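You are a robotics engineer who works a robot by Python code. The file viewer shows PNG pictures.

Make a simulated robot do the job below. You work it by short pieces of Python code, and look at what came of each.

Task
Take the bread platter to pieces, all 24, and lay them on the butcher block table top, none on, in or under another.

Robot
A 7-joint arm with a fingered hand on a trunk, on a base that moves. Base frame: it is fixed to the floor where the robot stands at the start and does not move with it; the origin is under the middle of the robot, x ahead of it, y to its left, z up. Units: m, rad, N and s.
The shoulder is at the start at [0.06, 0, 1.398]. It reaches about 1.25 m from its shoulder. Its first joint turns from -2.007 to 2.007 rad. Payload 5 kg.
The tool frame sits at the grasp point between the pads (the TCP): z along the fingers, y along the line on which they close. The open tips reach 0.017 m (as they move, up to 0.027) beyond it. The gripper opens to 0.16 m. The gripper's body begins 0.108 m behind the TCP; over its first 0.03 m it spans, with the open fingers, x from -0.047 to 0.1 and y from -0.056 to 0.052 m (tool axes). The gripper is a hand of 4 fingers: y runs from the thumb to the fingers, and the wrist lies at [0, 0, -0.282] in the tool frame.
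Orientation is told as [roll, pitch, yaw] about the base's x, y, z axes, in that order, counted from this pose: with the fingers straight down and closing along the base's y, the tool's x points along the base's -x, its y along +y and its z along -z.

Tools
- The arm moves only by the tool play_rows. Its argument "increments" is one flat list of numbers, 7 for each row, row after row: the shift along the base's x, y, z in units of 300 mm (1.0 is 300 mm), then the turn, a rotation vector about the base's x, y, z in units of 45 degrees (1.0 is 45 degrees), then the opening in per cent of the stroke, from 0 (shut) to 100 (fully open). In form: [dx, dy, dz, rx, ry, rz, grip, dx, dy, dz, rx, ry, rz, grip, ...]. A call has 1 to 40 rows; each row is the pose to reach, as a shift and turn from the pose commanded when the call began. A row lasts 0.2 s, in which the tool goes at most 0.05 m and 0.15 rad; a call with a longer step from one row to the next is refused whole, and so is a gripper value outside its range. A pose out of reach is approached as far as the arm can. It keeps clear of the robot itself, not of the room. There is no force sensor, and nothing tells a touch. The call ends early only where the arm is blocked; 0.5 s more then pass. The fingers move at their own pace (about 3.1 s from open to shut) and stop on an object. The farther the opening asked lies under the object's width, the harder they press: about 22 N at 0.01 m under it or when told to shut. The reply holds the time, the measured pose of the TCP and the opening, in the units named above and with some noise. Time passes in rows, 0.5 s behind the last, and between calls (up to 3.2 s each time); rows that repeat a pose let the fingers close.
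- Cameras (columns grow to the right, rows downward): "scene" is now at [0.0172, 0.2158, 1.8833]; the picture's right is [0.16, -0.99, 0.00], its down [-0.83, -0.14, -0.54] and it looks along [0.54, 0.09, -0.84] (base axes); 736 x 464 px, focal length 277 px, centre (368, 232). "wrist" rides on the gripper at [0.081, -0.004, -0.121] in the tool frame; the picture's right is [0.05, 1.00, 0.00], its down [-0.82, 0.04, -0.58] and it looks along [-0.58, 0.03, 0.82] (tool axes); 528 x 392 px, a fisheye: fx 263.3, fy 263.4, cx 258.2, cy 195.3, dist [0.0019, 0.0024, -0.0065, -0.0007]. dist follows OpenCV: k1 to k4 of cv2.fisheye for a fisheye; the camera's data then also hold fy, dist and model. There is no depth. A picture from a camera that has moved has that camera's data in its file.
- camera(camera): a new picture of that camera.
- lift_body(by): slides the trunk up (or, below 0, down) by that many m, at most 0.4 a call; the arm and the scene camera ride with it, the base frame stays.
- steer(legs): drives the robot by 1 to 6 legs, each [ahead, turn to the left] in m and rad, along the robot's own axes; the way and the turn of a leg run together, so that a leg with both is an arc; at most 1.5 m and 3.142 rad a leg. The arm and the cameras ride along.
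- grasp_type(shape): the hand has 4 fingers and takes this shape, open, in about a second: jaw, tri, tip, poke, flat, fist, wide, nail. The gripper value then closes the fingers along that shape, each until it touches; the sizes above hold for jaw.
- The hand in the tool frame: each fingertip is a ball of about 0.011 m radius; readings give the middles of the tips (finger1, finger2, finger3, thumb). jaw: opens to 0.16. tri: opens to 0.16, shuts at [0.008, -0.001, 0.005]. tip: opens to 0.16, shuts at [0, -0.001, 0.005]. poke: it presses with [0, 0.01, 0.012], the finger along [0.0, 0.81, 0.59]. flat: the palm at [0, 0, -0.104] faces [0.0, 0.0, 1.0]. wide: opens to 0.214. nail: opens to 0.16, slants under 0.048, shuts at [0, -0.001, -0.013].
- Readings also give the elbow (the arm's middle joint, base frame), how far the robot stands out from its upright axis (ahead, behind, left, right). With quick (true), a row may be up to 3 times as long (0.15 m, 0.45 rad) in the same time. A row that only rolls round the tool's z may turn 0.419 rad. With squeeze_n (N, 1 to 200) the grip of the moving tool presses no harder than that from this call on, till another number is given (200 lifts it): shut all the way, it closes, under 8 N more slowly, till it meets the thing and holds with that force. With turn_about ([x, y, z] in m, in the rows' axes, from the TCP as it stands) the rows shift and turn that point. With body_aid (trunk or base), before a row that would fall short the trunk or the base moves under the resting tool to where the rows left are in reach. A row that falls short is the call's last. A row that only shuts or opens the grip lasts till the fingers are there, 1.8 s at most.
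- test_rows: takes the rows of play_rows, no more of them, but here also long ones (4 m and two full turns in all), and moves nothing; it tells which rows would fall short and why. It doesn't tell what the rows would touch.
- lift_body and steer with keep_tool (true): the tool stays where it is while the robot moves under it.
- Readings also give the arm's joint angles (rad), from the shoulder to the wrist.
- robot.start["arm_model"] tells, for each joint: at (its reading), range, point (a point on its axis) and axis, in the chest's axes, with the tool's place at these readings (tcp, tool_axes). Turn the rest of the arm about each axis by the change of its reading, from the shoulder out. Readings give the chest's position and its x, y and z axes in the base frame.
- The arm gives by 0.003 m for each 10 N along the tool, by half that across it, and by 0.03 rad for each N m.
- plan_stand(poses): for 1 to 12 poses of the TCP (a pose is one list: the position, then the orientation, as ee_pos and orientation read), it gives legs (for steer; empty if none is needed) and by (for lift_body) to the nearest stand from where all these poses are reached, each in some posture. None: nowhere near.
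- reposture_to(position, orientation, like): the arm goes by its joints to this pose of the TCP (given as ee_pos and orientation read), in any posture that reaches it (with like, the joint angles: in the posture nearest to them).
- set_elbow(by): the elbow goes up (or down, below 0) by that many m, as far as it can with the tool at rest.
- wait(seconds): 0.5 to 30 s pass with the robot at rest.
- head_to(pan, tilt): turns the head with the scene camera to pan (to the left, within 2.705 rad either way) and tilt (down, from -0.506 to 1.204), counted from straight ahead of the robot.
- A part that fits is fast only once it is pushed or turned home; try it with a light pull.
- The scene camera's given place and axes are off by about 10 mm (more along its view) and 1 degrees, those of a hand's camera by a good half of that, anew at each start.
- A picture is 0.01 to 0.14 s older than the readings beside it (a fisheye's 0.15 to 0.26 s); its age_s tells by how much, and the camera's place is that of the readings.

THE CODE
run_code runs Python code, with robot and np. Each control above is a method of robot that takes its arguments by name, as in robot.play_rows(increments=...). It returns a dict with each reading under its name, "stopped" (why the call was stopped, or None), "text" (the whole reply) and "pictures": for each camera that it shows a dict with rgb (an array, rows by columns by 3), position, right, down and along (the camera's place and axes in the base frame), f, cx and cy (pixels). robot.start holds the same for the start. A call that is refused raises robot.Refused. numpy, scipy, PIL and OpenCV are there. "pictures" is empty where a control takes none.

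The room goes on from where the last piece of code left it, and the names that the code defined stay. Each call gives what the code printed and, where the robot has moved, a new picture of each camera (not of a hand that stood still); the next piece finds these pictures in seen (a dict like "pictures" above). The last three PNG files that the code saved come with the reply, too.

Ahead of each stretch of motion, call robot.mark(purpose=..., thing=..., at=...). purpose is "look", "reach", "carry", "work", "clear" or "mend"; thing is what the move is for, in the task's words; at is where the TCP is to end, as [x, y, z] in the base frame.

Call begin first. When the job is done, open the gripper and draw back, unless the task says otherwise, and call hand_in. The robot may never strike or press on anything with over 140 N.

Request:
begin()

```text
The code runs in /workdir/runs/start0.
time: 0.0
ee_pos: [0.7135, -0.2838, 1.1608]
orientation: [-0.001, 0.0, -0.001]
opening: 0.1599
shape: jaw
fingertips: [[0.0299, 0.0896, 0.007], [0.0003, 0.0904, 0.0074], [-0.0307, 0.0899, 0.0068], [-0.0001, -0.0916, 0.0038]]
joint angles: [0.325, 0.723, -0.122, 1.656, 0.117, 0.77, -2.072]
elbow: [0.4015, -0.1242, 1.7419]
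trunk travel left (down, up): [-0.753, 0.237]
robot x, y, heading: [-0.0001, -0.0004, 0.002]
stands out: [0.781, 0.31, 0.35, 0.393]
chest position: [0.0, -0.0006, 1.3983]
chest axes: [[1.0, 0.0, -0.0001], [0.0, 1.0, 0.0], [0.0001, 0.0, 1.0]]
head pan, tilt: [0.162, 0.997]
at 0 s; pictures: scene, wrist
```

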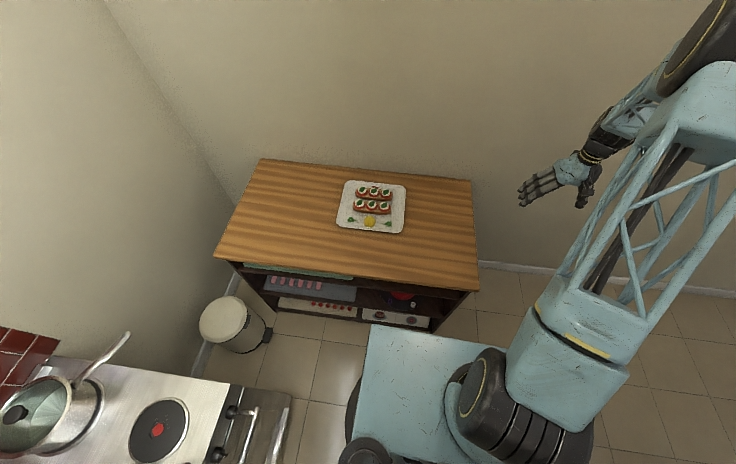

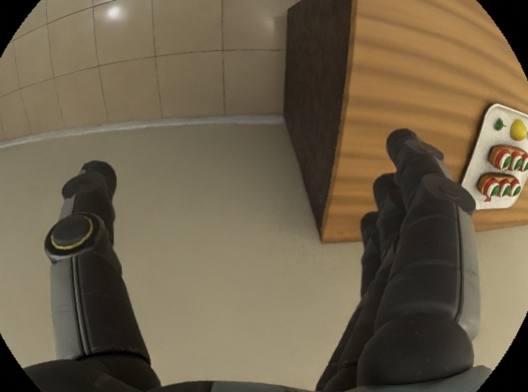

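```python
from PIL import Image
import cv2, json
s=robot.start
for k,v in s.items():
    if k!='pictures': print(k, v)
for k,p in s['pictures'].items():
    print(k,{a:(b if a!='rgb' else b.shape) for a,b in p.items()})
def crop(img,box,k,name):
    im=Image.fromarray(img).crop(box); im=im.resize((im.width*k,im.height*k),Image.BICUBIC); im.save(name)
crop(s['pictures']['scene']['rgb'],(320,165,420,245),10,'a.png')
crop(s['pictures']['wrist']['rgb'],(440,90,528,230),7,'b.png')
```

```text
stopped None
text time: 0.0
ee_pos: [0.7135, -0.2838, 1.1608]
orientation: [-0.001, 0.0, -0.001]
opening: 0.1599
shape: jaw
fingertips: [[0.0299, 0.0896, 0.007], [0.0003, 0.0904, 0.0074], [-0.0307, 0.0899, 0.0068], [-0.0001, -0.0916, 0.0038]]
joint angles: [0.325, 0.723, -0.122, 1.656, 0.117, 0.77, -2.072]
elbow: [0.4015, -0.1242, 1.7419]
trunk travel left (down, up): [-0.753, 0.237]
robot x, y, heading: [-0.0001, -0.0004, 0.002]
stands out: [0.781, 0.31, 0.35, 0.393]
chest position: [0.0, -0.0006, 1.3983]
chest axes: [[1.0, 0.0, -0.0001], [0.0, 1.0, 0.0], [0.0001, 0.0, 1.0]]
head pan, tilt: [0.162, 0.997]
time 0.0
ee_pos [0.7135, -0.2838, 1.1608]
orientation [-0.001, 0.0, -0.001]
opening 0.1599
shape jaw
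fingertips [[0.0299, 0.0896, 0.007], [0.0003, 0.0904, 0.0074], [-0.0307, 0.0899, 0.0068], [-0.0001, -0.0916, 0.0038]]
joint angles [0.325, 0.723, -0.122, 1.656, 0.117, 0.77, -2.072]
elbow [0.4015, -0.1242, 1.7419]
trunk travel left (down, up) [-0.753, 0.237]
robot x, y, heading [-0.0001, -0.0004, 0.002]
stands out [0.781, 0.31, 0.35, 0.393]
chest position [0.0, -0.0006, 1.3983]
chest axes [[1.0, 0.0, -0.0001], [0.0, 1.0, 0.0], [0.0001, 0.0, 1.0]]
head pan, tilt [0.162, 0.997]
arm_model {'at': [0.32393, 0.72257, -0.12287, 1.65614, 0.11729, 0.76986, -2.07101], 'range': [[-1.95477, 1.95477], [-0.31416, 2.70526], [-2.56563, 2.56563], [0.03491, 2.56563], [-2.86234, 2.86234], [-2.00713, 2.00713], [-3.00197, 3.00197]], 'point': [[0.0599, 0.0, -0.0999], [0.0599, 0.0, 0.0001], [0.1537, -0.0315, 0.1124], [0.4016, -0.1203, 0.3462], [0.5211, -0.1799, 0.2703], [0.7126, -0.2845, 0.0454], [0.7126, -0.2845, -0.0246]], 'axis': [[0.0001, 0.0, -1.0], [0.3183, 0.948, 0.0], [0.6269, -0.2104, 0.7502], [0.403, 0.9116, -0.0811], [0.611, -0.3339, -0.7178], [0.48, 0.8772, 0.0005], [0.0006, 0.0002, -1.0]], 'slides': [False, False, False, False, False, False, False], 'tcp': [0.7127, -0.2844, -0.2364], 'tool_axes': [[-1.0, 0.0005, -0.0006], [0.0005, 1.0, 0.0002], [0.0006, 0.0002, -1.0]]}
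scene {'position': array([0.0172, 0.2158, 1.8833]), 'right': array([ 0.1621, -0.9868,  0.    ]), 'down': array([-0.8288, -0.1362, -0.5427]), 'along': array([ 0.5355,  0.088 , -0.8399]), 'f': 277.4, 'cx': 368.0, 'cy': 232.0, 'age_s': 0.024, 'rgb': (464, 736, 3)}
wrist {'position': array([ 0.6313, -0.2893,  1.2815]), 'right': array([-5.090e-02,  9.987e-01,  7.000e-04]), 'down': array([0.8151, 0.0412, 0.5779]), 'along': array([ 0.5771,  0.0299, -0.8161]), 'f': 263.3, 'cx': 258.2, 'cy': 195.3, 'fy': 263.4, 'dist': array([ 0.0019,  0.0024, -0.0065, -0.0007]), 'model': 'fisheye', 'age_s': 0.202, 'rgb': (392, 528, 3)}
at 0 s; pictures: a.png, b.png
```

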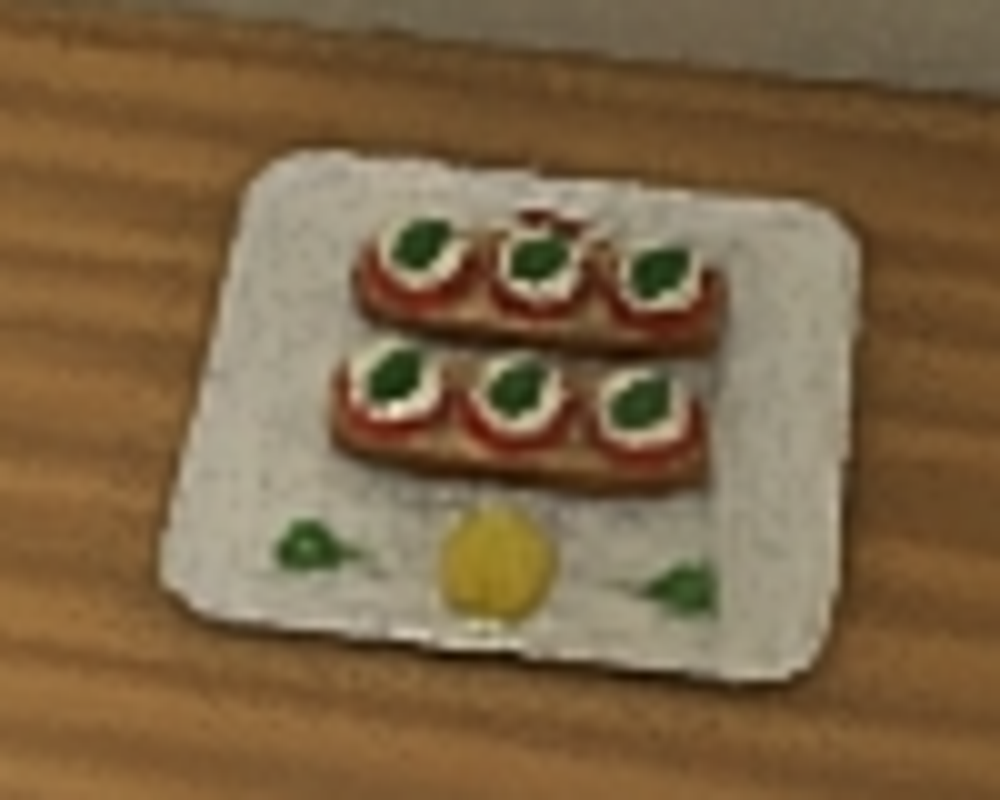

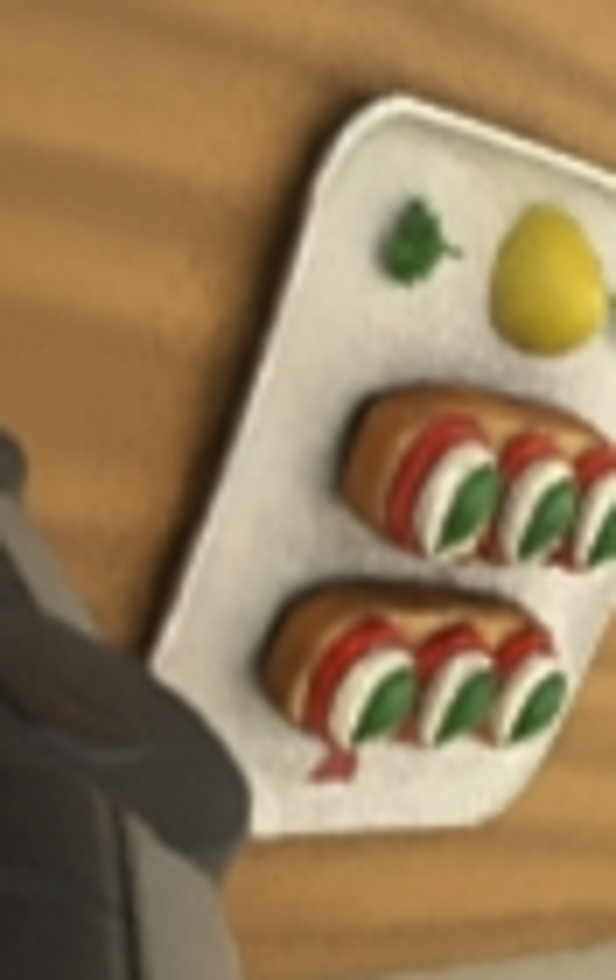

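```python
def ray(p,u,v):
    if p.get('model')=='fisheye':
        K=np.array([[p['f'],0,p['cx']],[0,p['fy'],p['cy']],[0,0,1.]])
        x=(u-p['cx'])/p['f']; y=(v-p['cy'])/p['fy']; td=np.hypot(x,y); k=p['dist']; t=td
        for _ in range(20):
            t=td/(1+k[0]*t**2+k[1]*t**4+k[2]*t**6+k[3]*t**8)
        d=np.array([np.sin(t)*x/max(td,1e-9),np.sin(t)*y/max(td,1e-9),np.cos(t)])
    else:
        d=np.array([(u-p['cx'])/p['f'],(v-p['cy'])/p['f'],1.])
    w=d[0]*np.array(p['right'])+d[1]*np.array(p['down'])+d[2]*np.array(p['along'])
    return np.array(p['position']),w/np.linalg.norm(w)
def proj(p,X):
    X=np.atleast_2d(np.array(X,float))-p['position']
    c=np.stack([X@p['right'],X@p['down'],X@p['along']],1)
    if p.get('model')=='fisheye':
        r=np.hypot(c[:,0],c[:,1]); t=np.arctan2(r,c[:,2]); k=p['dist']
        td=t*(1+k[0]*t**2+k[1]*t**4+k[2]*t**6+k[3]*t**8)
        return np.stack([p['cx']+p['f']*td*c[:,0]/np.maximum(r,1e-9),p['cy']+p['fy']*td*c[:,1]/np.maximum(r,1e-9)],1)
    return np.stack([p['cx']+p['f']*c[:,0]/c[:,2],p['cy']+p['f']*c[:,1]/c[:,2]],1)
def onz(p,u,v,z):
    o,d=ray(p,u,v); return o+d*(z-o[2])/d[2]
def tri(obs):
    A=np.zeros((3,3));b=np.zeros(3);R=[]
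    for p,u,v in obs:
        o,d=ray(p,u,v);M=np.eye(3)-np.outer(d,d);A+=M;b+=M@o;R.append((o,M))
    X=np.linalg.solve(A,b)
    return X,[round(float(np.linalg.norm(M@(X-o))),4) for o,M in R]
np.set_printoptions(precision=4,suppress=True)
S0=s['pictures']['scene'];W0=s['pictures']['wrist']
print('far right corner',tri([(S0,471,181),(W0,322,242)]))
print('lemon',tri([(S0,320+49.6,165+56.5),(W0,440+547/7,90+280/7)]))
print('sprig',tri([(S0,320+68.5,165+59),(W0,440+415/7,90+243/7)]))
print('basil',tri([(S0,320+64,165+40.3),(W0,440+470/7,90+508/7)]))
print('basil',tri([(S0,320+66,165+27.2),(W0,440+385/7,90+705/7)]))
for z in (0.75,0.8,0.85,0.9):
    print(z,[onz(S0,u,v,z) for u,v in [(261,158),(471,181),(479,290),(214,256)]])
crop(S0['rgb'],(190,130,510,350),3,'a.png')
```

```text
far right corner (array([ 1.0323, -0.1277,  0.8806]), [0.0012, 0.0012])
lemon (array([0.7012, 0.3202, 0.8868]), [0.0057, 0.0057])
sprig (array([0.7053, 0.2374, 0.8833]), [0.0044, 0.0044])
basil (array([0.7737, 0.2687, 0.923 ]), [0.0041, 0.0041])
basil (array([0.8483, 0.2698, 0.9245]), [0.0042, 0.0042])
0.75 [array([1.1488, 1.0391, 0.75  ]), array([ 1.1627, -0.1722,  0.75  ]), array([ 0.5249, -0.1828,  0.75  ]), array([0.4949, 1.0133, 0.75  ])]
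0.8 [array([1.0988, 1.0027, 0.8   ]), array([ 1.1121, -0.155 ,  0.8   ]), array([ 0.5025, -0.1652,  0.8   ]), array([0.4738, 0.9781, 0.8   ])]
0.85 [array([1.0489, 0.9664, 0.85  ]), array([ 1.0616, -0.1379,  0.85  ]), array([ 0.4801, -0.1477,  0.85  ]), array([0.4527, 0.9429, 0.85  ])]
0.9 [array([0.999 , 0.9301, 0.9   ]), array([ 1.011 , -0.1208,  0.9   ]), array([ 0.4577, -0.1301,  0.9   ]), array([0.4317, 0.9077, 0.9   ])]
at 0 s; pictures: a.png
```

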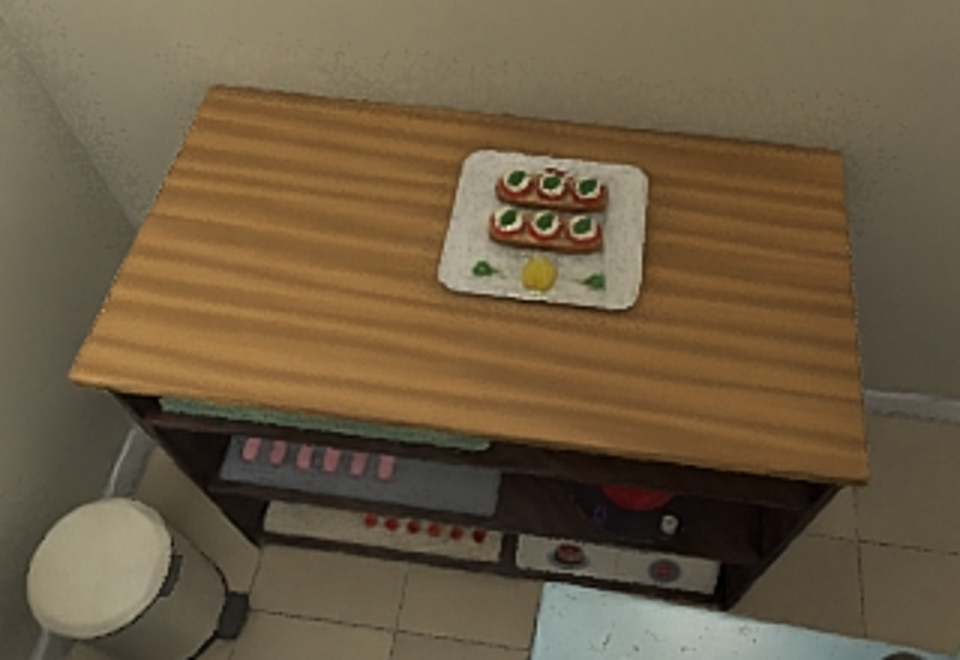

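```python
from scipy.spatial.transform import Rotation as Rot, Slerp
R0=np.diag([-1.,1,-1])
def Rtool(o): return Rot.from_euler('xyz',o).as_matrix()@R0
class St: pass
C=St(); C.p=np.array([0.7131,-0.2842,1.1612]); C.r=Rot.identity(); C.g=100.; C.last=None
LOG=[]
def G(w): return float(np.clip(w/0.16*100,0,100))
def mkrows(poses):
    rows=[]
    for p,r,g in poses:
        rows+=list((np.array(p)-C.p)/0.3)+list((r*C.r.inv()).as_rotvec()/(np.pi/4))+[float(g)]
    return [float(x) for x in rows]
def play(poses,**kw):
    out=None
    for i in range(0,len(poses),40):
        ch=poses[i:i+40]
        out=robot.play_rows(increments=mkrows(ch),**kw)
        C.p=np.array(ch[-1][0],float);C.r=ch[-1][1];C.g=ch[-1][2];C.last=out
        LOG.append((C.p.copy(),C.r,np.array(out['ee_pos']),np.array(out['orientation']),out['opening']))
        if out['stopped']:
            print('STOPPED',out['stopped'],out['text']); break
    return out
def yawR(y): return Rot.from_euler('z',y,degrees=True)
def line(p0,r0,g0,p1,r1,g1,v=0.04,w=0.13,ease=True,nmin=1):
    p0=np.array(p0,float);p1=np.array(p1,float)
    d=np.linalg.norm(p1-p0);rv=(r1*r0.inv()).as_rotvec();a=np.linalg.norm(rv)
    k=1.25 if ease else 1
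    n=max(nmin,int(np.ceil(k*max(d/v,a/w))))
    out=[]
    for i in range(1,n+1):
        t=i/n; u=0.5*t+0.5*(3*t*t-2*t**3) if ease else t
        out.append((p0+(p1-p0)*u,Rot.from_rotvec(rv*u)*r0,g1))
    return out
def st(o=None):
    o=o or C.last
    print('t',o['time'],'ee',o['ee_pos'],'cmd',C.p,'ori',o['orientation'],'open',o['opening'],'tips',o['fingertips'],'q',o['joint angles'],o['stopped'])
PICS={}
def snap(name,cam='wrist',n=3):
    ims=[];ps=[]
    for i in range(n):
        o=robot.camera(camera=cam);p=o['pictures'][cam];ims.append(p['rgb'].astype(float));ps.append(p)
    q=dict(ps[-1]);q['rgb']=np.mean(ims,0).round().astype(np.uint8)
    for k in('position','right','down','along'): q[k]=np.mean([x[k] for x in ps],0)
    q['cmd']=(C.p.copy(),C.r); q['o']={k:v for k,v in o.items() if k!='pictures'}
    PICS[name]=q;return q
print(robot.plan_stand(poses=[[0.86,0.39,0.9,0,0,0],[0.86,0.39,0.9,0,0,1.5],[0.86,0.39,1.0,0,0,-1.5],[0.55,0.6,0.88,0,0,0],[0.9,-0.05,0.88,0,0,0]])['text'])
robot.mark(purpose='reach',thing='bread platter pieces',at=[0.76,0.17,1.06])
o=robot.grasp_type(shape='nail');print(o['text'])
o=play(line(C.p,C.r,C.g,[0.76,0.17,1.06],yawR(0),G(0.06)));st()
p=snap('v1');print(p['o'].keys())
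crop(p['rgb'],(0,0,528,392),2,'a.png')
```

```text
legs: [[0.0, 0.464], [0.1677, 0.0], [0.0, -0.464]]
by: 0.0
time: 0.9
ee_pos: [0.7135, -0.2838, 1.1608]
orientation: [-0.001, 0.0, -0.001]
opening: 0.1599
shape: nail
fingertips: [[0.0289, 0.1234, -0.014], [0.0003, 0.0904, 0.0074], [-0.03, 0.123, -0.014], [-0.0007, -0.0933, 0.0045]]
joint angles: [0.325, 0.723, -0.122, 1.656, 0.117, 0.77, -2.072]
elbow: [0.4015, -0.1242, 1.7419]
trunk travel left (down, up): [-0.753, 0.237]
robot x, y, heading: [-0.0001, -0.0004, 0.002]
stands out: [0.781, 0.31, 0.35, 0.393]
chest position: [0.0001, -0.0006, 1.3983]
chest axes: [[1.0, 0.0, -0.0001], [0.0, 1.0, 0.0], [0.0001, 0.0, 1.0]]
head pan, tilt: [0.162, 0.997]
t 4.5 ee [0.7611, 0.1705, 1.06] cmd [0.76 0.17 1.06] ori [-0.003, 0.0, -0.003] open 0.0603 tips [[0.0303, 0.1217, -0.0126], [0.0006, 0.0414, -0.0024], [-0.03, 0.1219, -0.0131], [0.0004, -0.0438, -0.0045]] q [-0.319, 0.876, -0.115, 1.628, 0.145, 0.648, -1.44] None
dict_keys(['stopped', 'text', 'taken'])
at 4 s; pictures: scene, wrist, a.png
```

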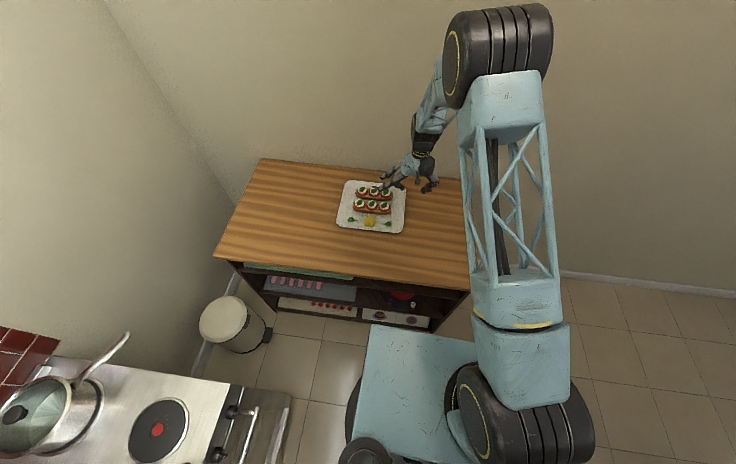

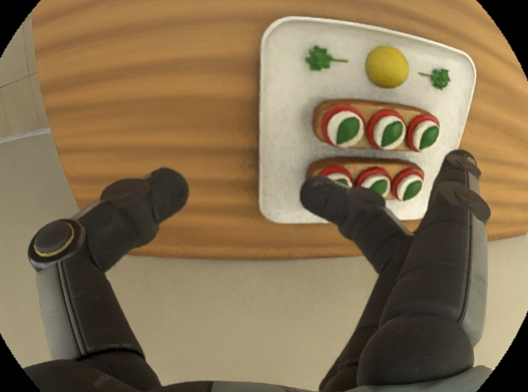

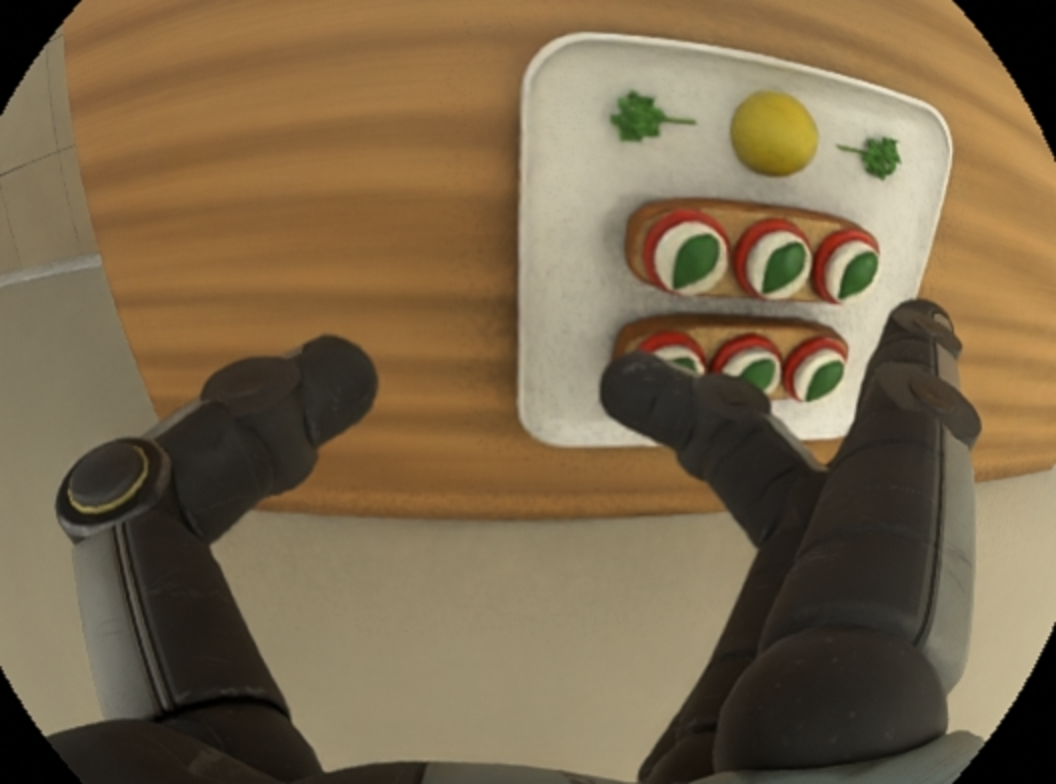

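```python
for P in [[0.86,0.39,0.9,0,0,0],[0.86,0.39,0.9,0,0,1.5],[0.86,0.39,1.0,0,0,-1.5],[0.86,0.39,1.0,0,0,0],[0.86,0.39,0.87,0,0,3.1],[0.55,0.6,0.88,0,0,0],[0.9,-0.05,0.88,0,0,0],[0.8,0.55,0.88,0,0,0],[0.95,0.0,0.88,0,0,0]]:
    print(P,robot.plan_stand(poses=[P])['text'].replace('\n',' '))
print(robot.test_rows(increments=mkrows([([0.86,0.39,0.9],yawR(0),30)]))['text'])
print(robot.test_rows(increments=mkrows([([0.86,0.39,0.9],yawR(90),30)]))['text'])
print(robot.test_rows(increments=mkrows([([0.86,0.39,0.9],yawR(-90),30)]))['text'])
v1=PICS['v1']
print('lemon',tri([(S0,320+49.6,165+56.5),(W0,440+547/7,90+280/7),(v1,774/2,133/2)]))
print('sprig',tri([(S0,320+68.5,165+59),(W0,440+415/7,90+243/7),(v1,637/2,117/2)]))
print('basil',tri([(S0,320+64,165+40.3),(W0,440+470/7,90+508/7),(v1,696/2,260/2)]))
print('basil',tri([(W0,440+470/7,90+508/7),(v1,696/2,260/2)]))
print('sprig',tri([(W0,440+415/7,90+243/7),(v1,637/2,117/2)]))
print('red',tri([(S0,320+55,165+22),(W0,440+335/7,90+768/7)]))
for z in (0.2,0.3,0.4): print(onz(S0,370,325,z),onz(S0,505,346,z))
```

```text
[0.86, 0.39, 0.9, 0, 0, 0] legs: [[0.0, 0.464], [0.1677, 0.0], [0.0, -0.464]] by: 0.0
[0.86, 0.39, 0.9, 0, 0, 1.5] legs: [[0.0, 0.464], [0.1677, 0.0], [0.0, -0.464]] by: 0.0
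[0.86, 0.39, 1.0, 0, 0, -1.5] legs: [[0.15, 0.0]] by: 0.0
[0.86, 0.39, 1.0, 0, 0, 0] legs: [[0.15, 0.0]] by: 0.0
[0.86, 0.39, 0.87, 0, 0, 3.1] legs: [[0.0, 0.464], [0.1677, 0.0], [0.0, -0.464]] by: 0.0
[0.55, 0.6, 0.88, 0, 0, 0] legs: [[0.0, -1.571], [-0.075, 0.0], [0.0, 1.571]] by: 0.0
[0.9, -0.05, 0.88, 0, 0, 0] legs: [[0.15, 0.0]] by: 0.0
[0.8, 0.55, 0.88, 0, 0, 0] legs: [[0.0, 0.785], [0.2121, 0.0], [0.0, -0.785]] by: 0.0
[0.95, 0.0, 0.88, 0, 0, 0] legs: [[0.15, 0.0]] by: 0.0
every row is in reach
fingertips at the last pose, as now bent (base frame): [[0.83, 0.512, 0.912], [0.86, 0.431, 0.903], [0.89, 0.512, 0.912], [0.86, 0.347, 0.905]]
every row is in reach
fingertips at the last pose, as now bent (base frame): [[0.738, 0.36, 0.912], [0.819, 0.39, 0.903], [0.738, 0.42, 0.912], [0.903, 0.39, 0.905]]
every row is in reach
fingertips at the last pose, as now bent (base frame): [[0.982, 0.42, 0.912], [0.901, 0.39, 0.903], [0.982, 0.36, 0.912], [0.817, 0.39, 0.905]]
lemon (array([0.6994, 0.3178, 0.8875]), [0.0075, 0.004, 0.0037])
sprig (array([0.7036, 0.2348, 0.8847]), [0.0061, 0.0032, 0.0032])
basil (array([0.7725, 0.2676, 0.9232]), [0.0051, 0.0031, 0.0022])
basil (array([0.7707, 0.2667, 0.9214]), [0.0005, 0.0005])
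sprig (array([0.7016, 0.2323, 0.8837]), [0.0003, 0.0003])
red (array([0.9066, 0.328 , 0.881 ]), [0.0069, 0.0069])
[0.4435 0.2738 0.2   ] [ 0.4526 -0.5053  0.2   ]
[0.4182 0.2704 0.3   ] [ 0.4268 -0.4624  0.3   ]
[0.3929 0.2669 0.4   ] [ 0.4009 -0.4196  0.4   ]
at 4 s; pictures: scene, wrist
```

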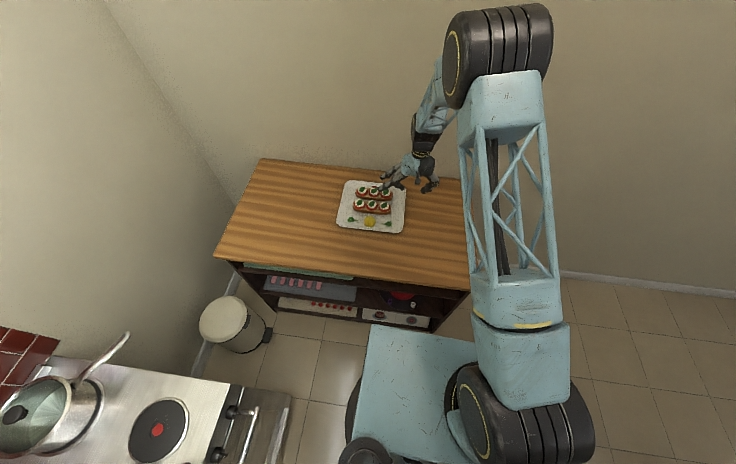

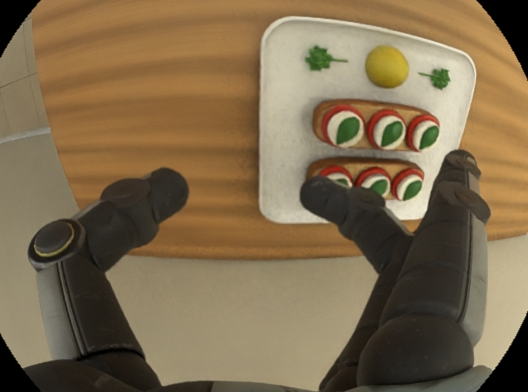

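```python
robot.mark(purpose='reach',thing='basil leaf',at=[0.845,0.37,1.01])
o=play(line(C.p,C.r,C.g,[0.845,0.37,1.01],yawR(-30),G(0.036)));st()
p=snap('v2');print(p['o'])
crop(p['rgb'],(64,0,464,260),3,'a.png')
```

```text
t 6.3 ee [0.8443, 0.3702, 1.0103] cmd [0.845 0.37  1.01 ] ori [-0.005, -0.002, -0.526] open 0.0333 tips [[0.03, 0.1164, -0.0084], [0.0005, 0.0284, -0.0124], [-0.0299, 0.117, -0.0079], [0.0004, -0.0301, -0.0143]] q [-0.565, 1.206, -0.262, 1.045, 0.304, 0.927, -0.759] None
{'stopped': None, 'text': 'taken', 'taken': ''}
at 6 s; pictures: scene, wrist, a.png
```

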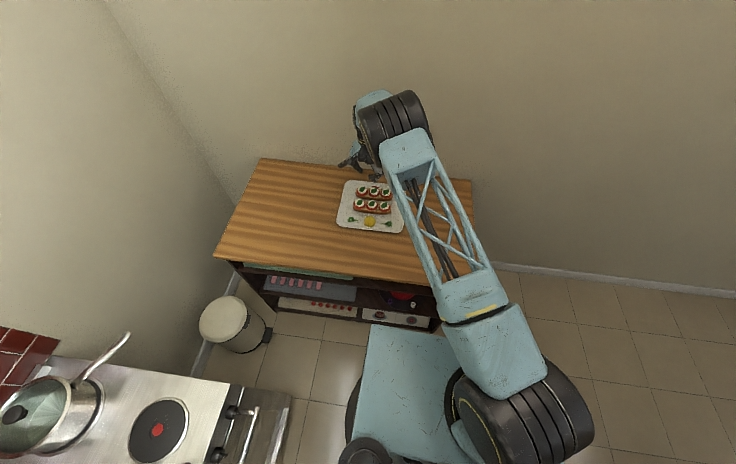

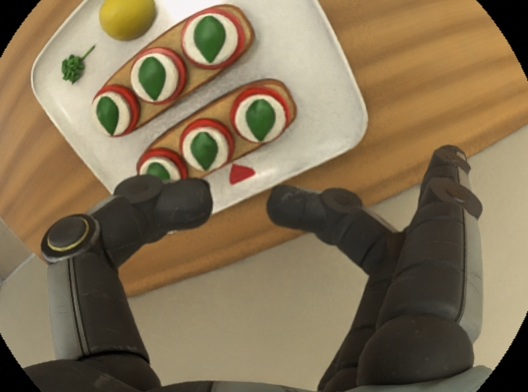

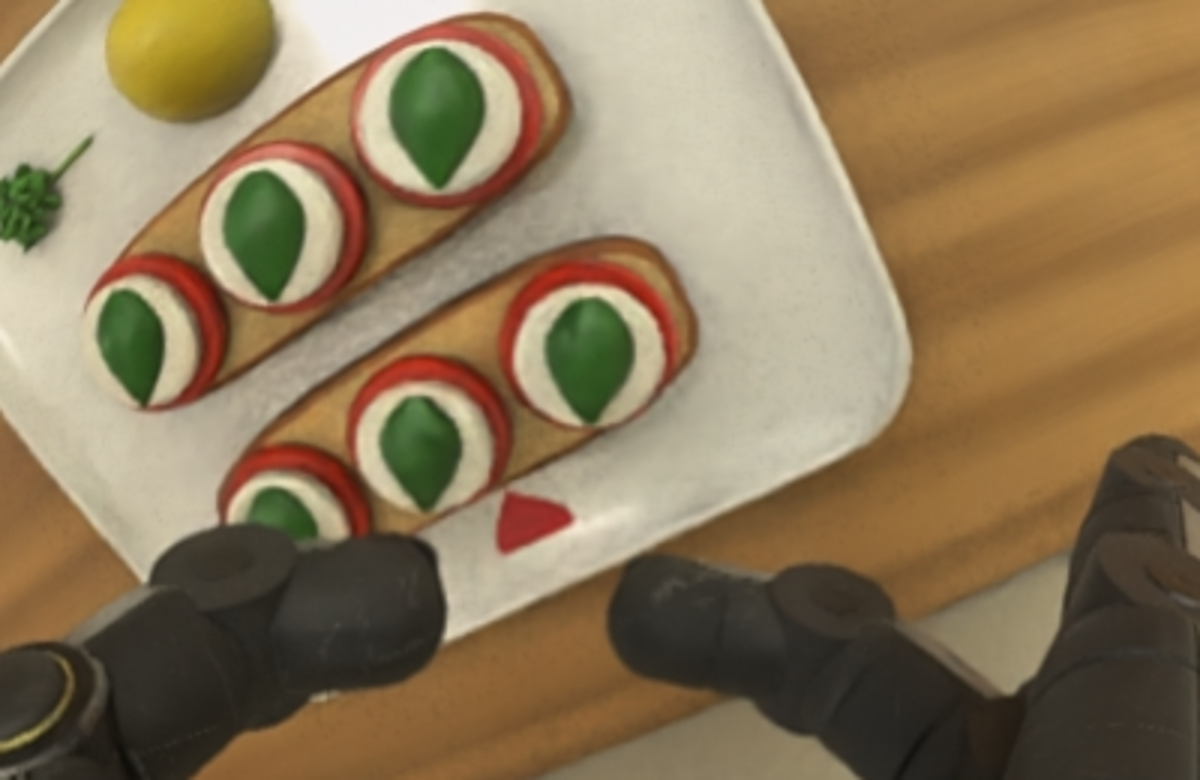

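```python
v2=PICS['v2']
crop(v2['rgb'],(200,130,300,200),10,'a.png')
crop(W0['rgb'],(465,180,515,215),16,'b.png')
sc=snap('s1','scene',8)
crop(sc['rgb'],(345,172,405,212),16,'c.png')
```

```text
at 6 s; pictures: a.png, b.png, c.png
```

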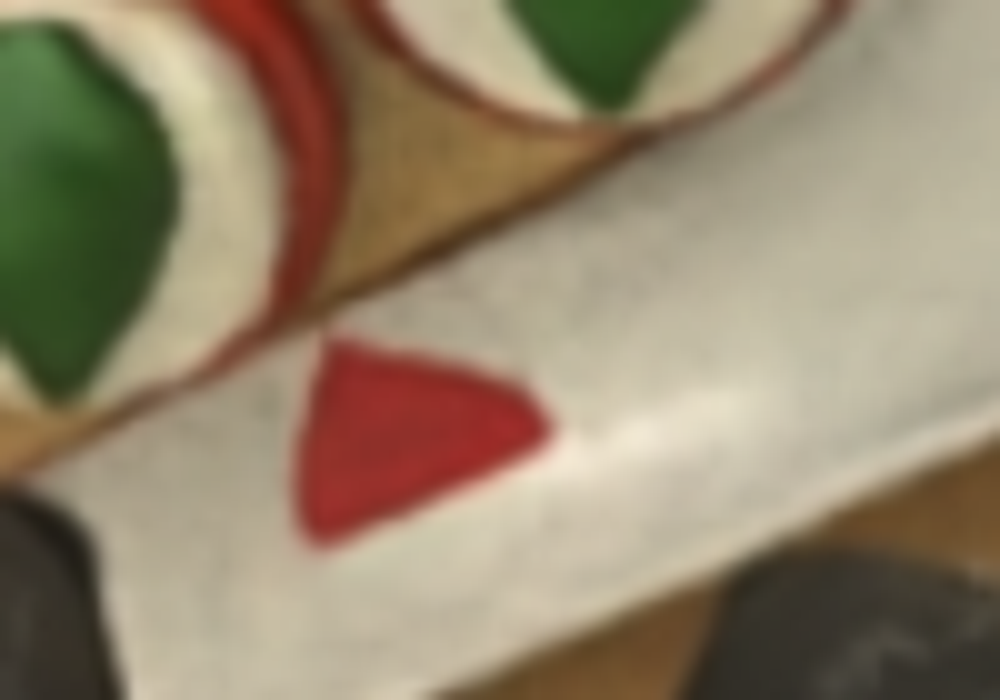

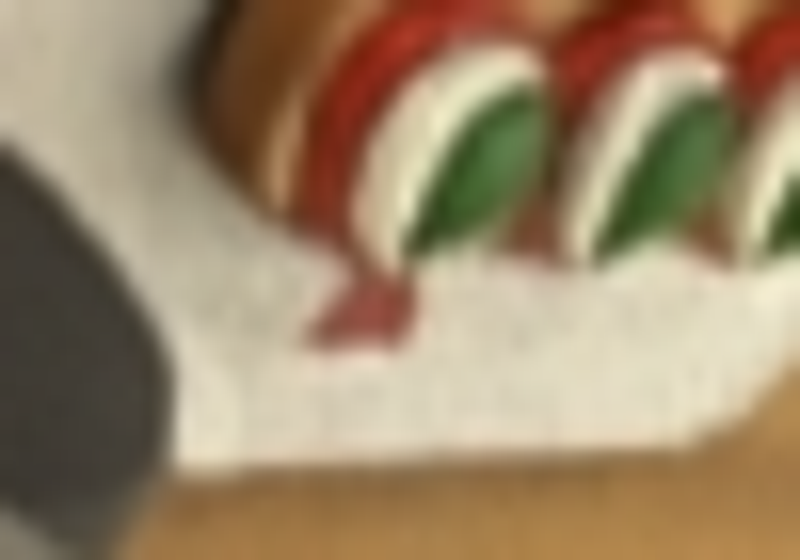

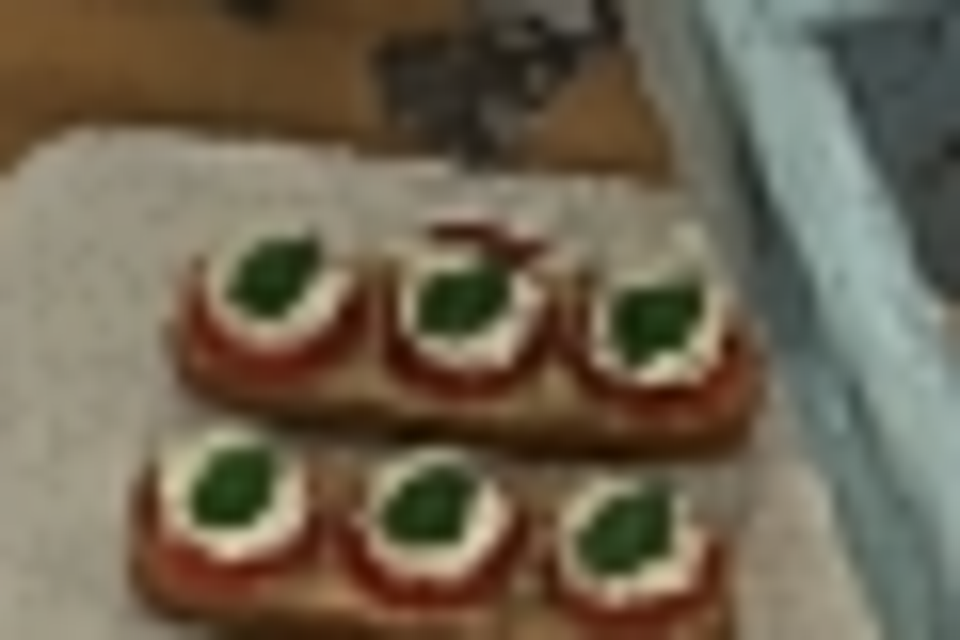

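```python
from scipy import ndimage as ndi
def toolR(r): return r.as_matrix()@R0
def draw(p,items,box,k,name):
    im=np.array(Image.fromarray(p['rgb']).crop(box).resize(((box[2]-box[0])*k,(box[3]-box[1])*k),Image.BICUBIC))
    for pts,col in items:
        for u,v in np.atleast_2d(pts):
            cv2.circle(im,(int(round((u-box[0]+.5)*k)),int(round((v-box[1]+.5)*k))),1,col,-1)
    Image.fromarray(im).save(name)
def ball(p,X,r=0.011):
    d=X-p['position'];D=np.linalg.norm(d);d=d/D
    a=np.cross(d,[0,0,1.]);a/=np.linalg.norm(a);b=np.cross(d,a)
    t=np.linspace(0,2*np.pi,40)[:,None]
    return proj(p,X-d*r*r/D+r*np.sqrt(1-r*r/D/D)*(a*np.cos(t)+b*np.sin(t)))
def tipsw(p,tips):
    P,r=p['cmd'];return [P+toolR(r)@np.array(t) for t in tips]
t2=[[0.03, 0.1164, -0.0084], [0.0005, 0.0284, -0.0124],[0.0004, -0.0301, -0.0143]]
t1=[[0.0303, 0.1217, -0.0126], [0.0006, 0.0414, -0.0024],[0.0004, -0.0438, -0.0045]]
draw(v2,[(ball(v2,x),(0,255,255)) for x in tipsw(v2,t2)],(100,120,500,260),4,'a.png')
draw(v1,[(ball(v1,x),(0,255,255)) for x in tipsw(v1,t1)],(100,120,500,260),4,'b.png')
def green(p,mina=25):
    im=p['rgb'].astype(float);g=(im[...,1]-np.maximum(im[...,0],im[...,2]))/(im[...,1]+10)
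    m=(g>0.10)&(im[...,1]>35)
    m=ndi.binary_fill_holes(m);L,n=ndi.label(m);out=[]
    for i in range(1,n+1):
        ys,xs=np.nonzero(L==i)
        if len(ys)>=mina: out.append((xs.mean(),ys.mean(),len(ys),xs,ys))
    return out
for nm,p in (('W0',W0),('v1',v1),('v2',v2)):
    print(nm,p['position'],[(round(a,1),round(b,1),c) for a,b,c,_,_ in green(p)])
for p in (v1,v2):
    P,r=p['cmd'];R=toolR(r);print(R.T@(p['position']-P),R.T@p['right'],R.T@p['down'],R.T@p['along'])
```

```text
W0 [ 0.6313 -0.2893  1.2815] [(np.float64(498.8), np.float64(124.7), 54), (np.float64(506.8), np.float64(161.7), 44), (np.float64(518.1), np.float64(163.3), 36), (np.float64(494.5), np.float64(190.2), 36), (np.float64(506.2), np.float64(190.5), 33), (np.float64(516.6), np.float64(190.7), 30)]
v1 [0.6792 0.165  1.1811] [(np.float64(318.4), np.float64(58.3), 460), (np.float64(440.2), np.float64(78.2), 276), (np.float64(347.2), np.float64(129.4), 417), (np.float64(391.3), np.float64(133.1), 343), (np.float64(428.9), np.float64(136.8), 270), (np.float64(379.2), np.float64(186.5), 171), (np.float64(412.0), np.float64(189.6), 205)]
v2 [0.7743 0.4056 1.1305] [(np.float64(209.1), np.float64(37.0), 1015), (np.float64(71.6), np.float64(68.1), 415), (np.float64(151.8), np.float64(76.4), 802), (np.float64(107.4), np.float64(113.6), 568), (np.float64(259.9), np.float64(118.1), 836), (np.float64(203.8), np.float64(149.2), 665), (np.float64(157.9), np.float64(171.0), 260)]
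[ 0.0808 -0.005  -0.1211] [0.0501 0.9987 0.0008] [-0.8155  0.0414 -0.5772] [-0.5765  0.0283  0.8166]
[ 0.079  -0.0045 -0.1205] [0.0488 0.9988 0.0039] [-0.8151  0.042  -0.5778] [-0.5773  0.025   0.8161]
at 6 s; pictures: a.png, b.png
```

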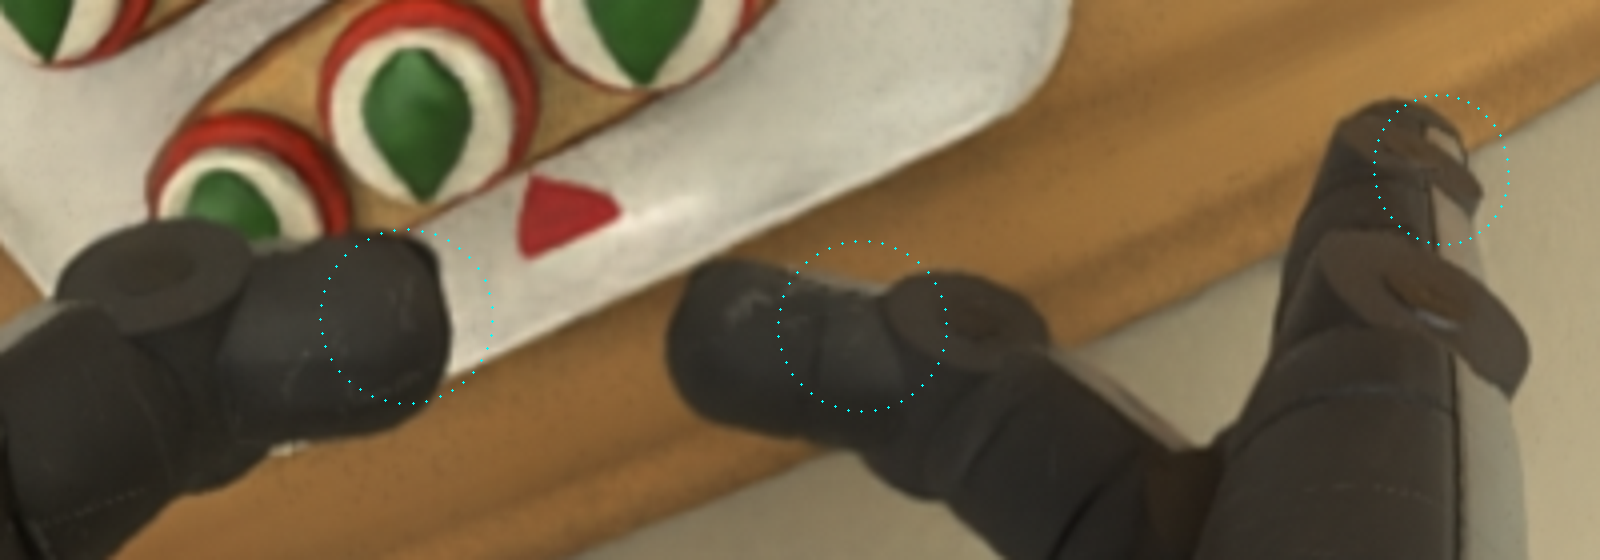

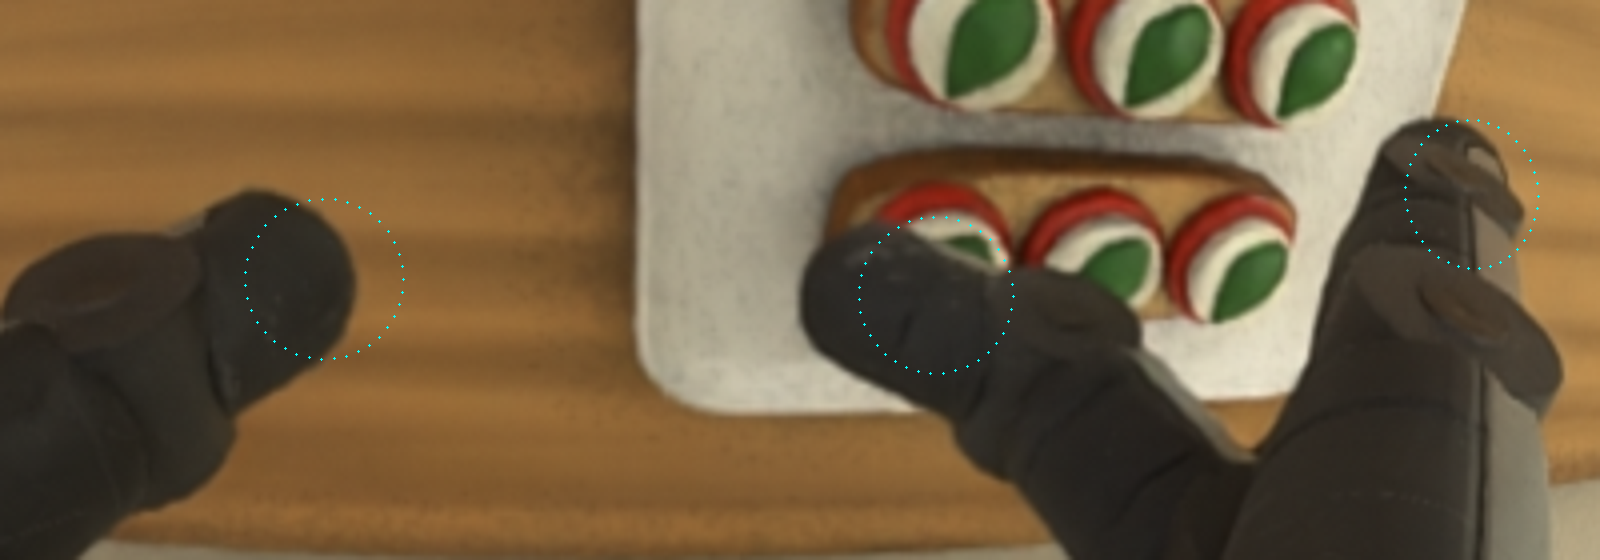

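```python
o=robot.wait(seconds=0.5);st(o)
p=snap('v2b',n=6)
draw(p,[(ball(p,x),(0,255,255)) for x in tipsw(p,o['fingertips'])],(100,120,500,260),4,'a.png')
crop(v1['rgb'],(250,5,490,230),6,'b.png')
crop(p['rgb'],(20,0,380,230),4,'c.png')
```

```text
t 6.8 ee [0.8442, 0.37, 1.0103] cmd [0.845 0.37  1.01 ] ori [-0.003, -0.002, -0.524] open 0.0354 tips [[0.0304, 0.1168, -0.0075], [0.0005, 0.0284, -0.0124], [-0.0298, 0.1174, -0.0078], [0.0007, -0.0315, -0.0146]] q [-0.565, 1.204, -0.26, 1.049, 0.304, 0.923, -0.763] None
at 7 s; pictures: scene, wrist, a.png, b.png, c.png
```

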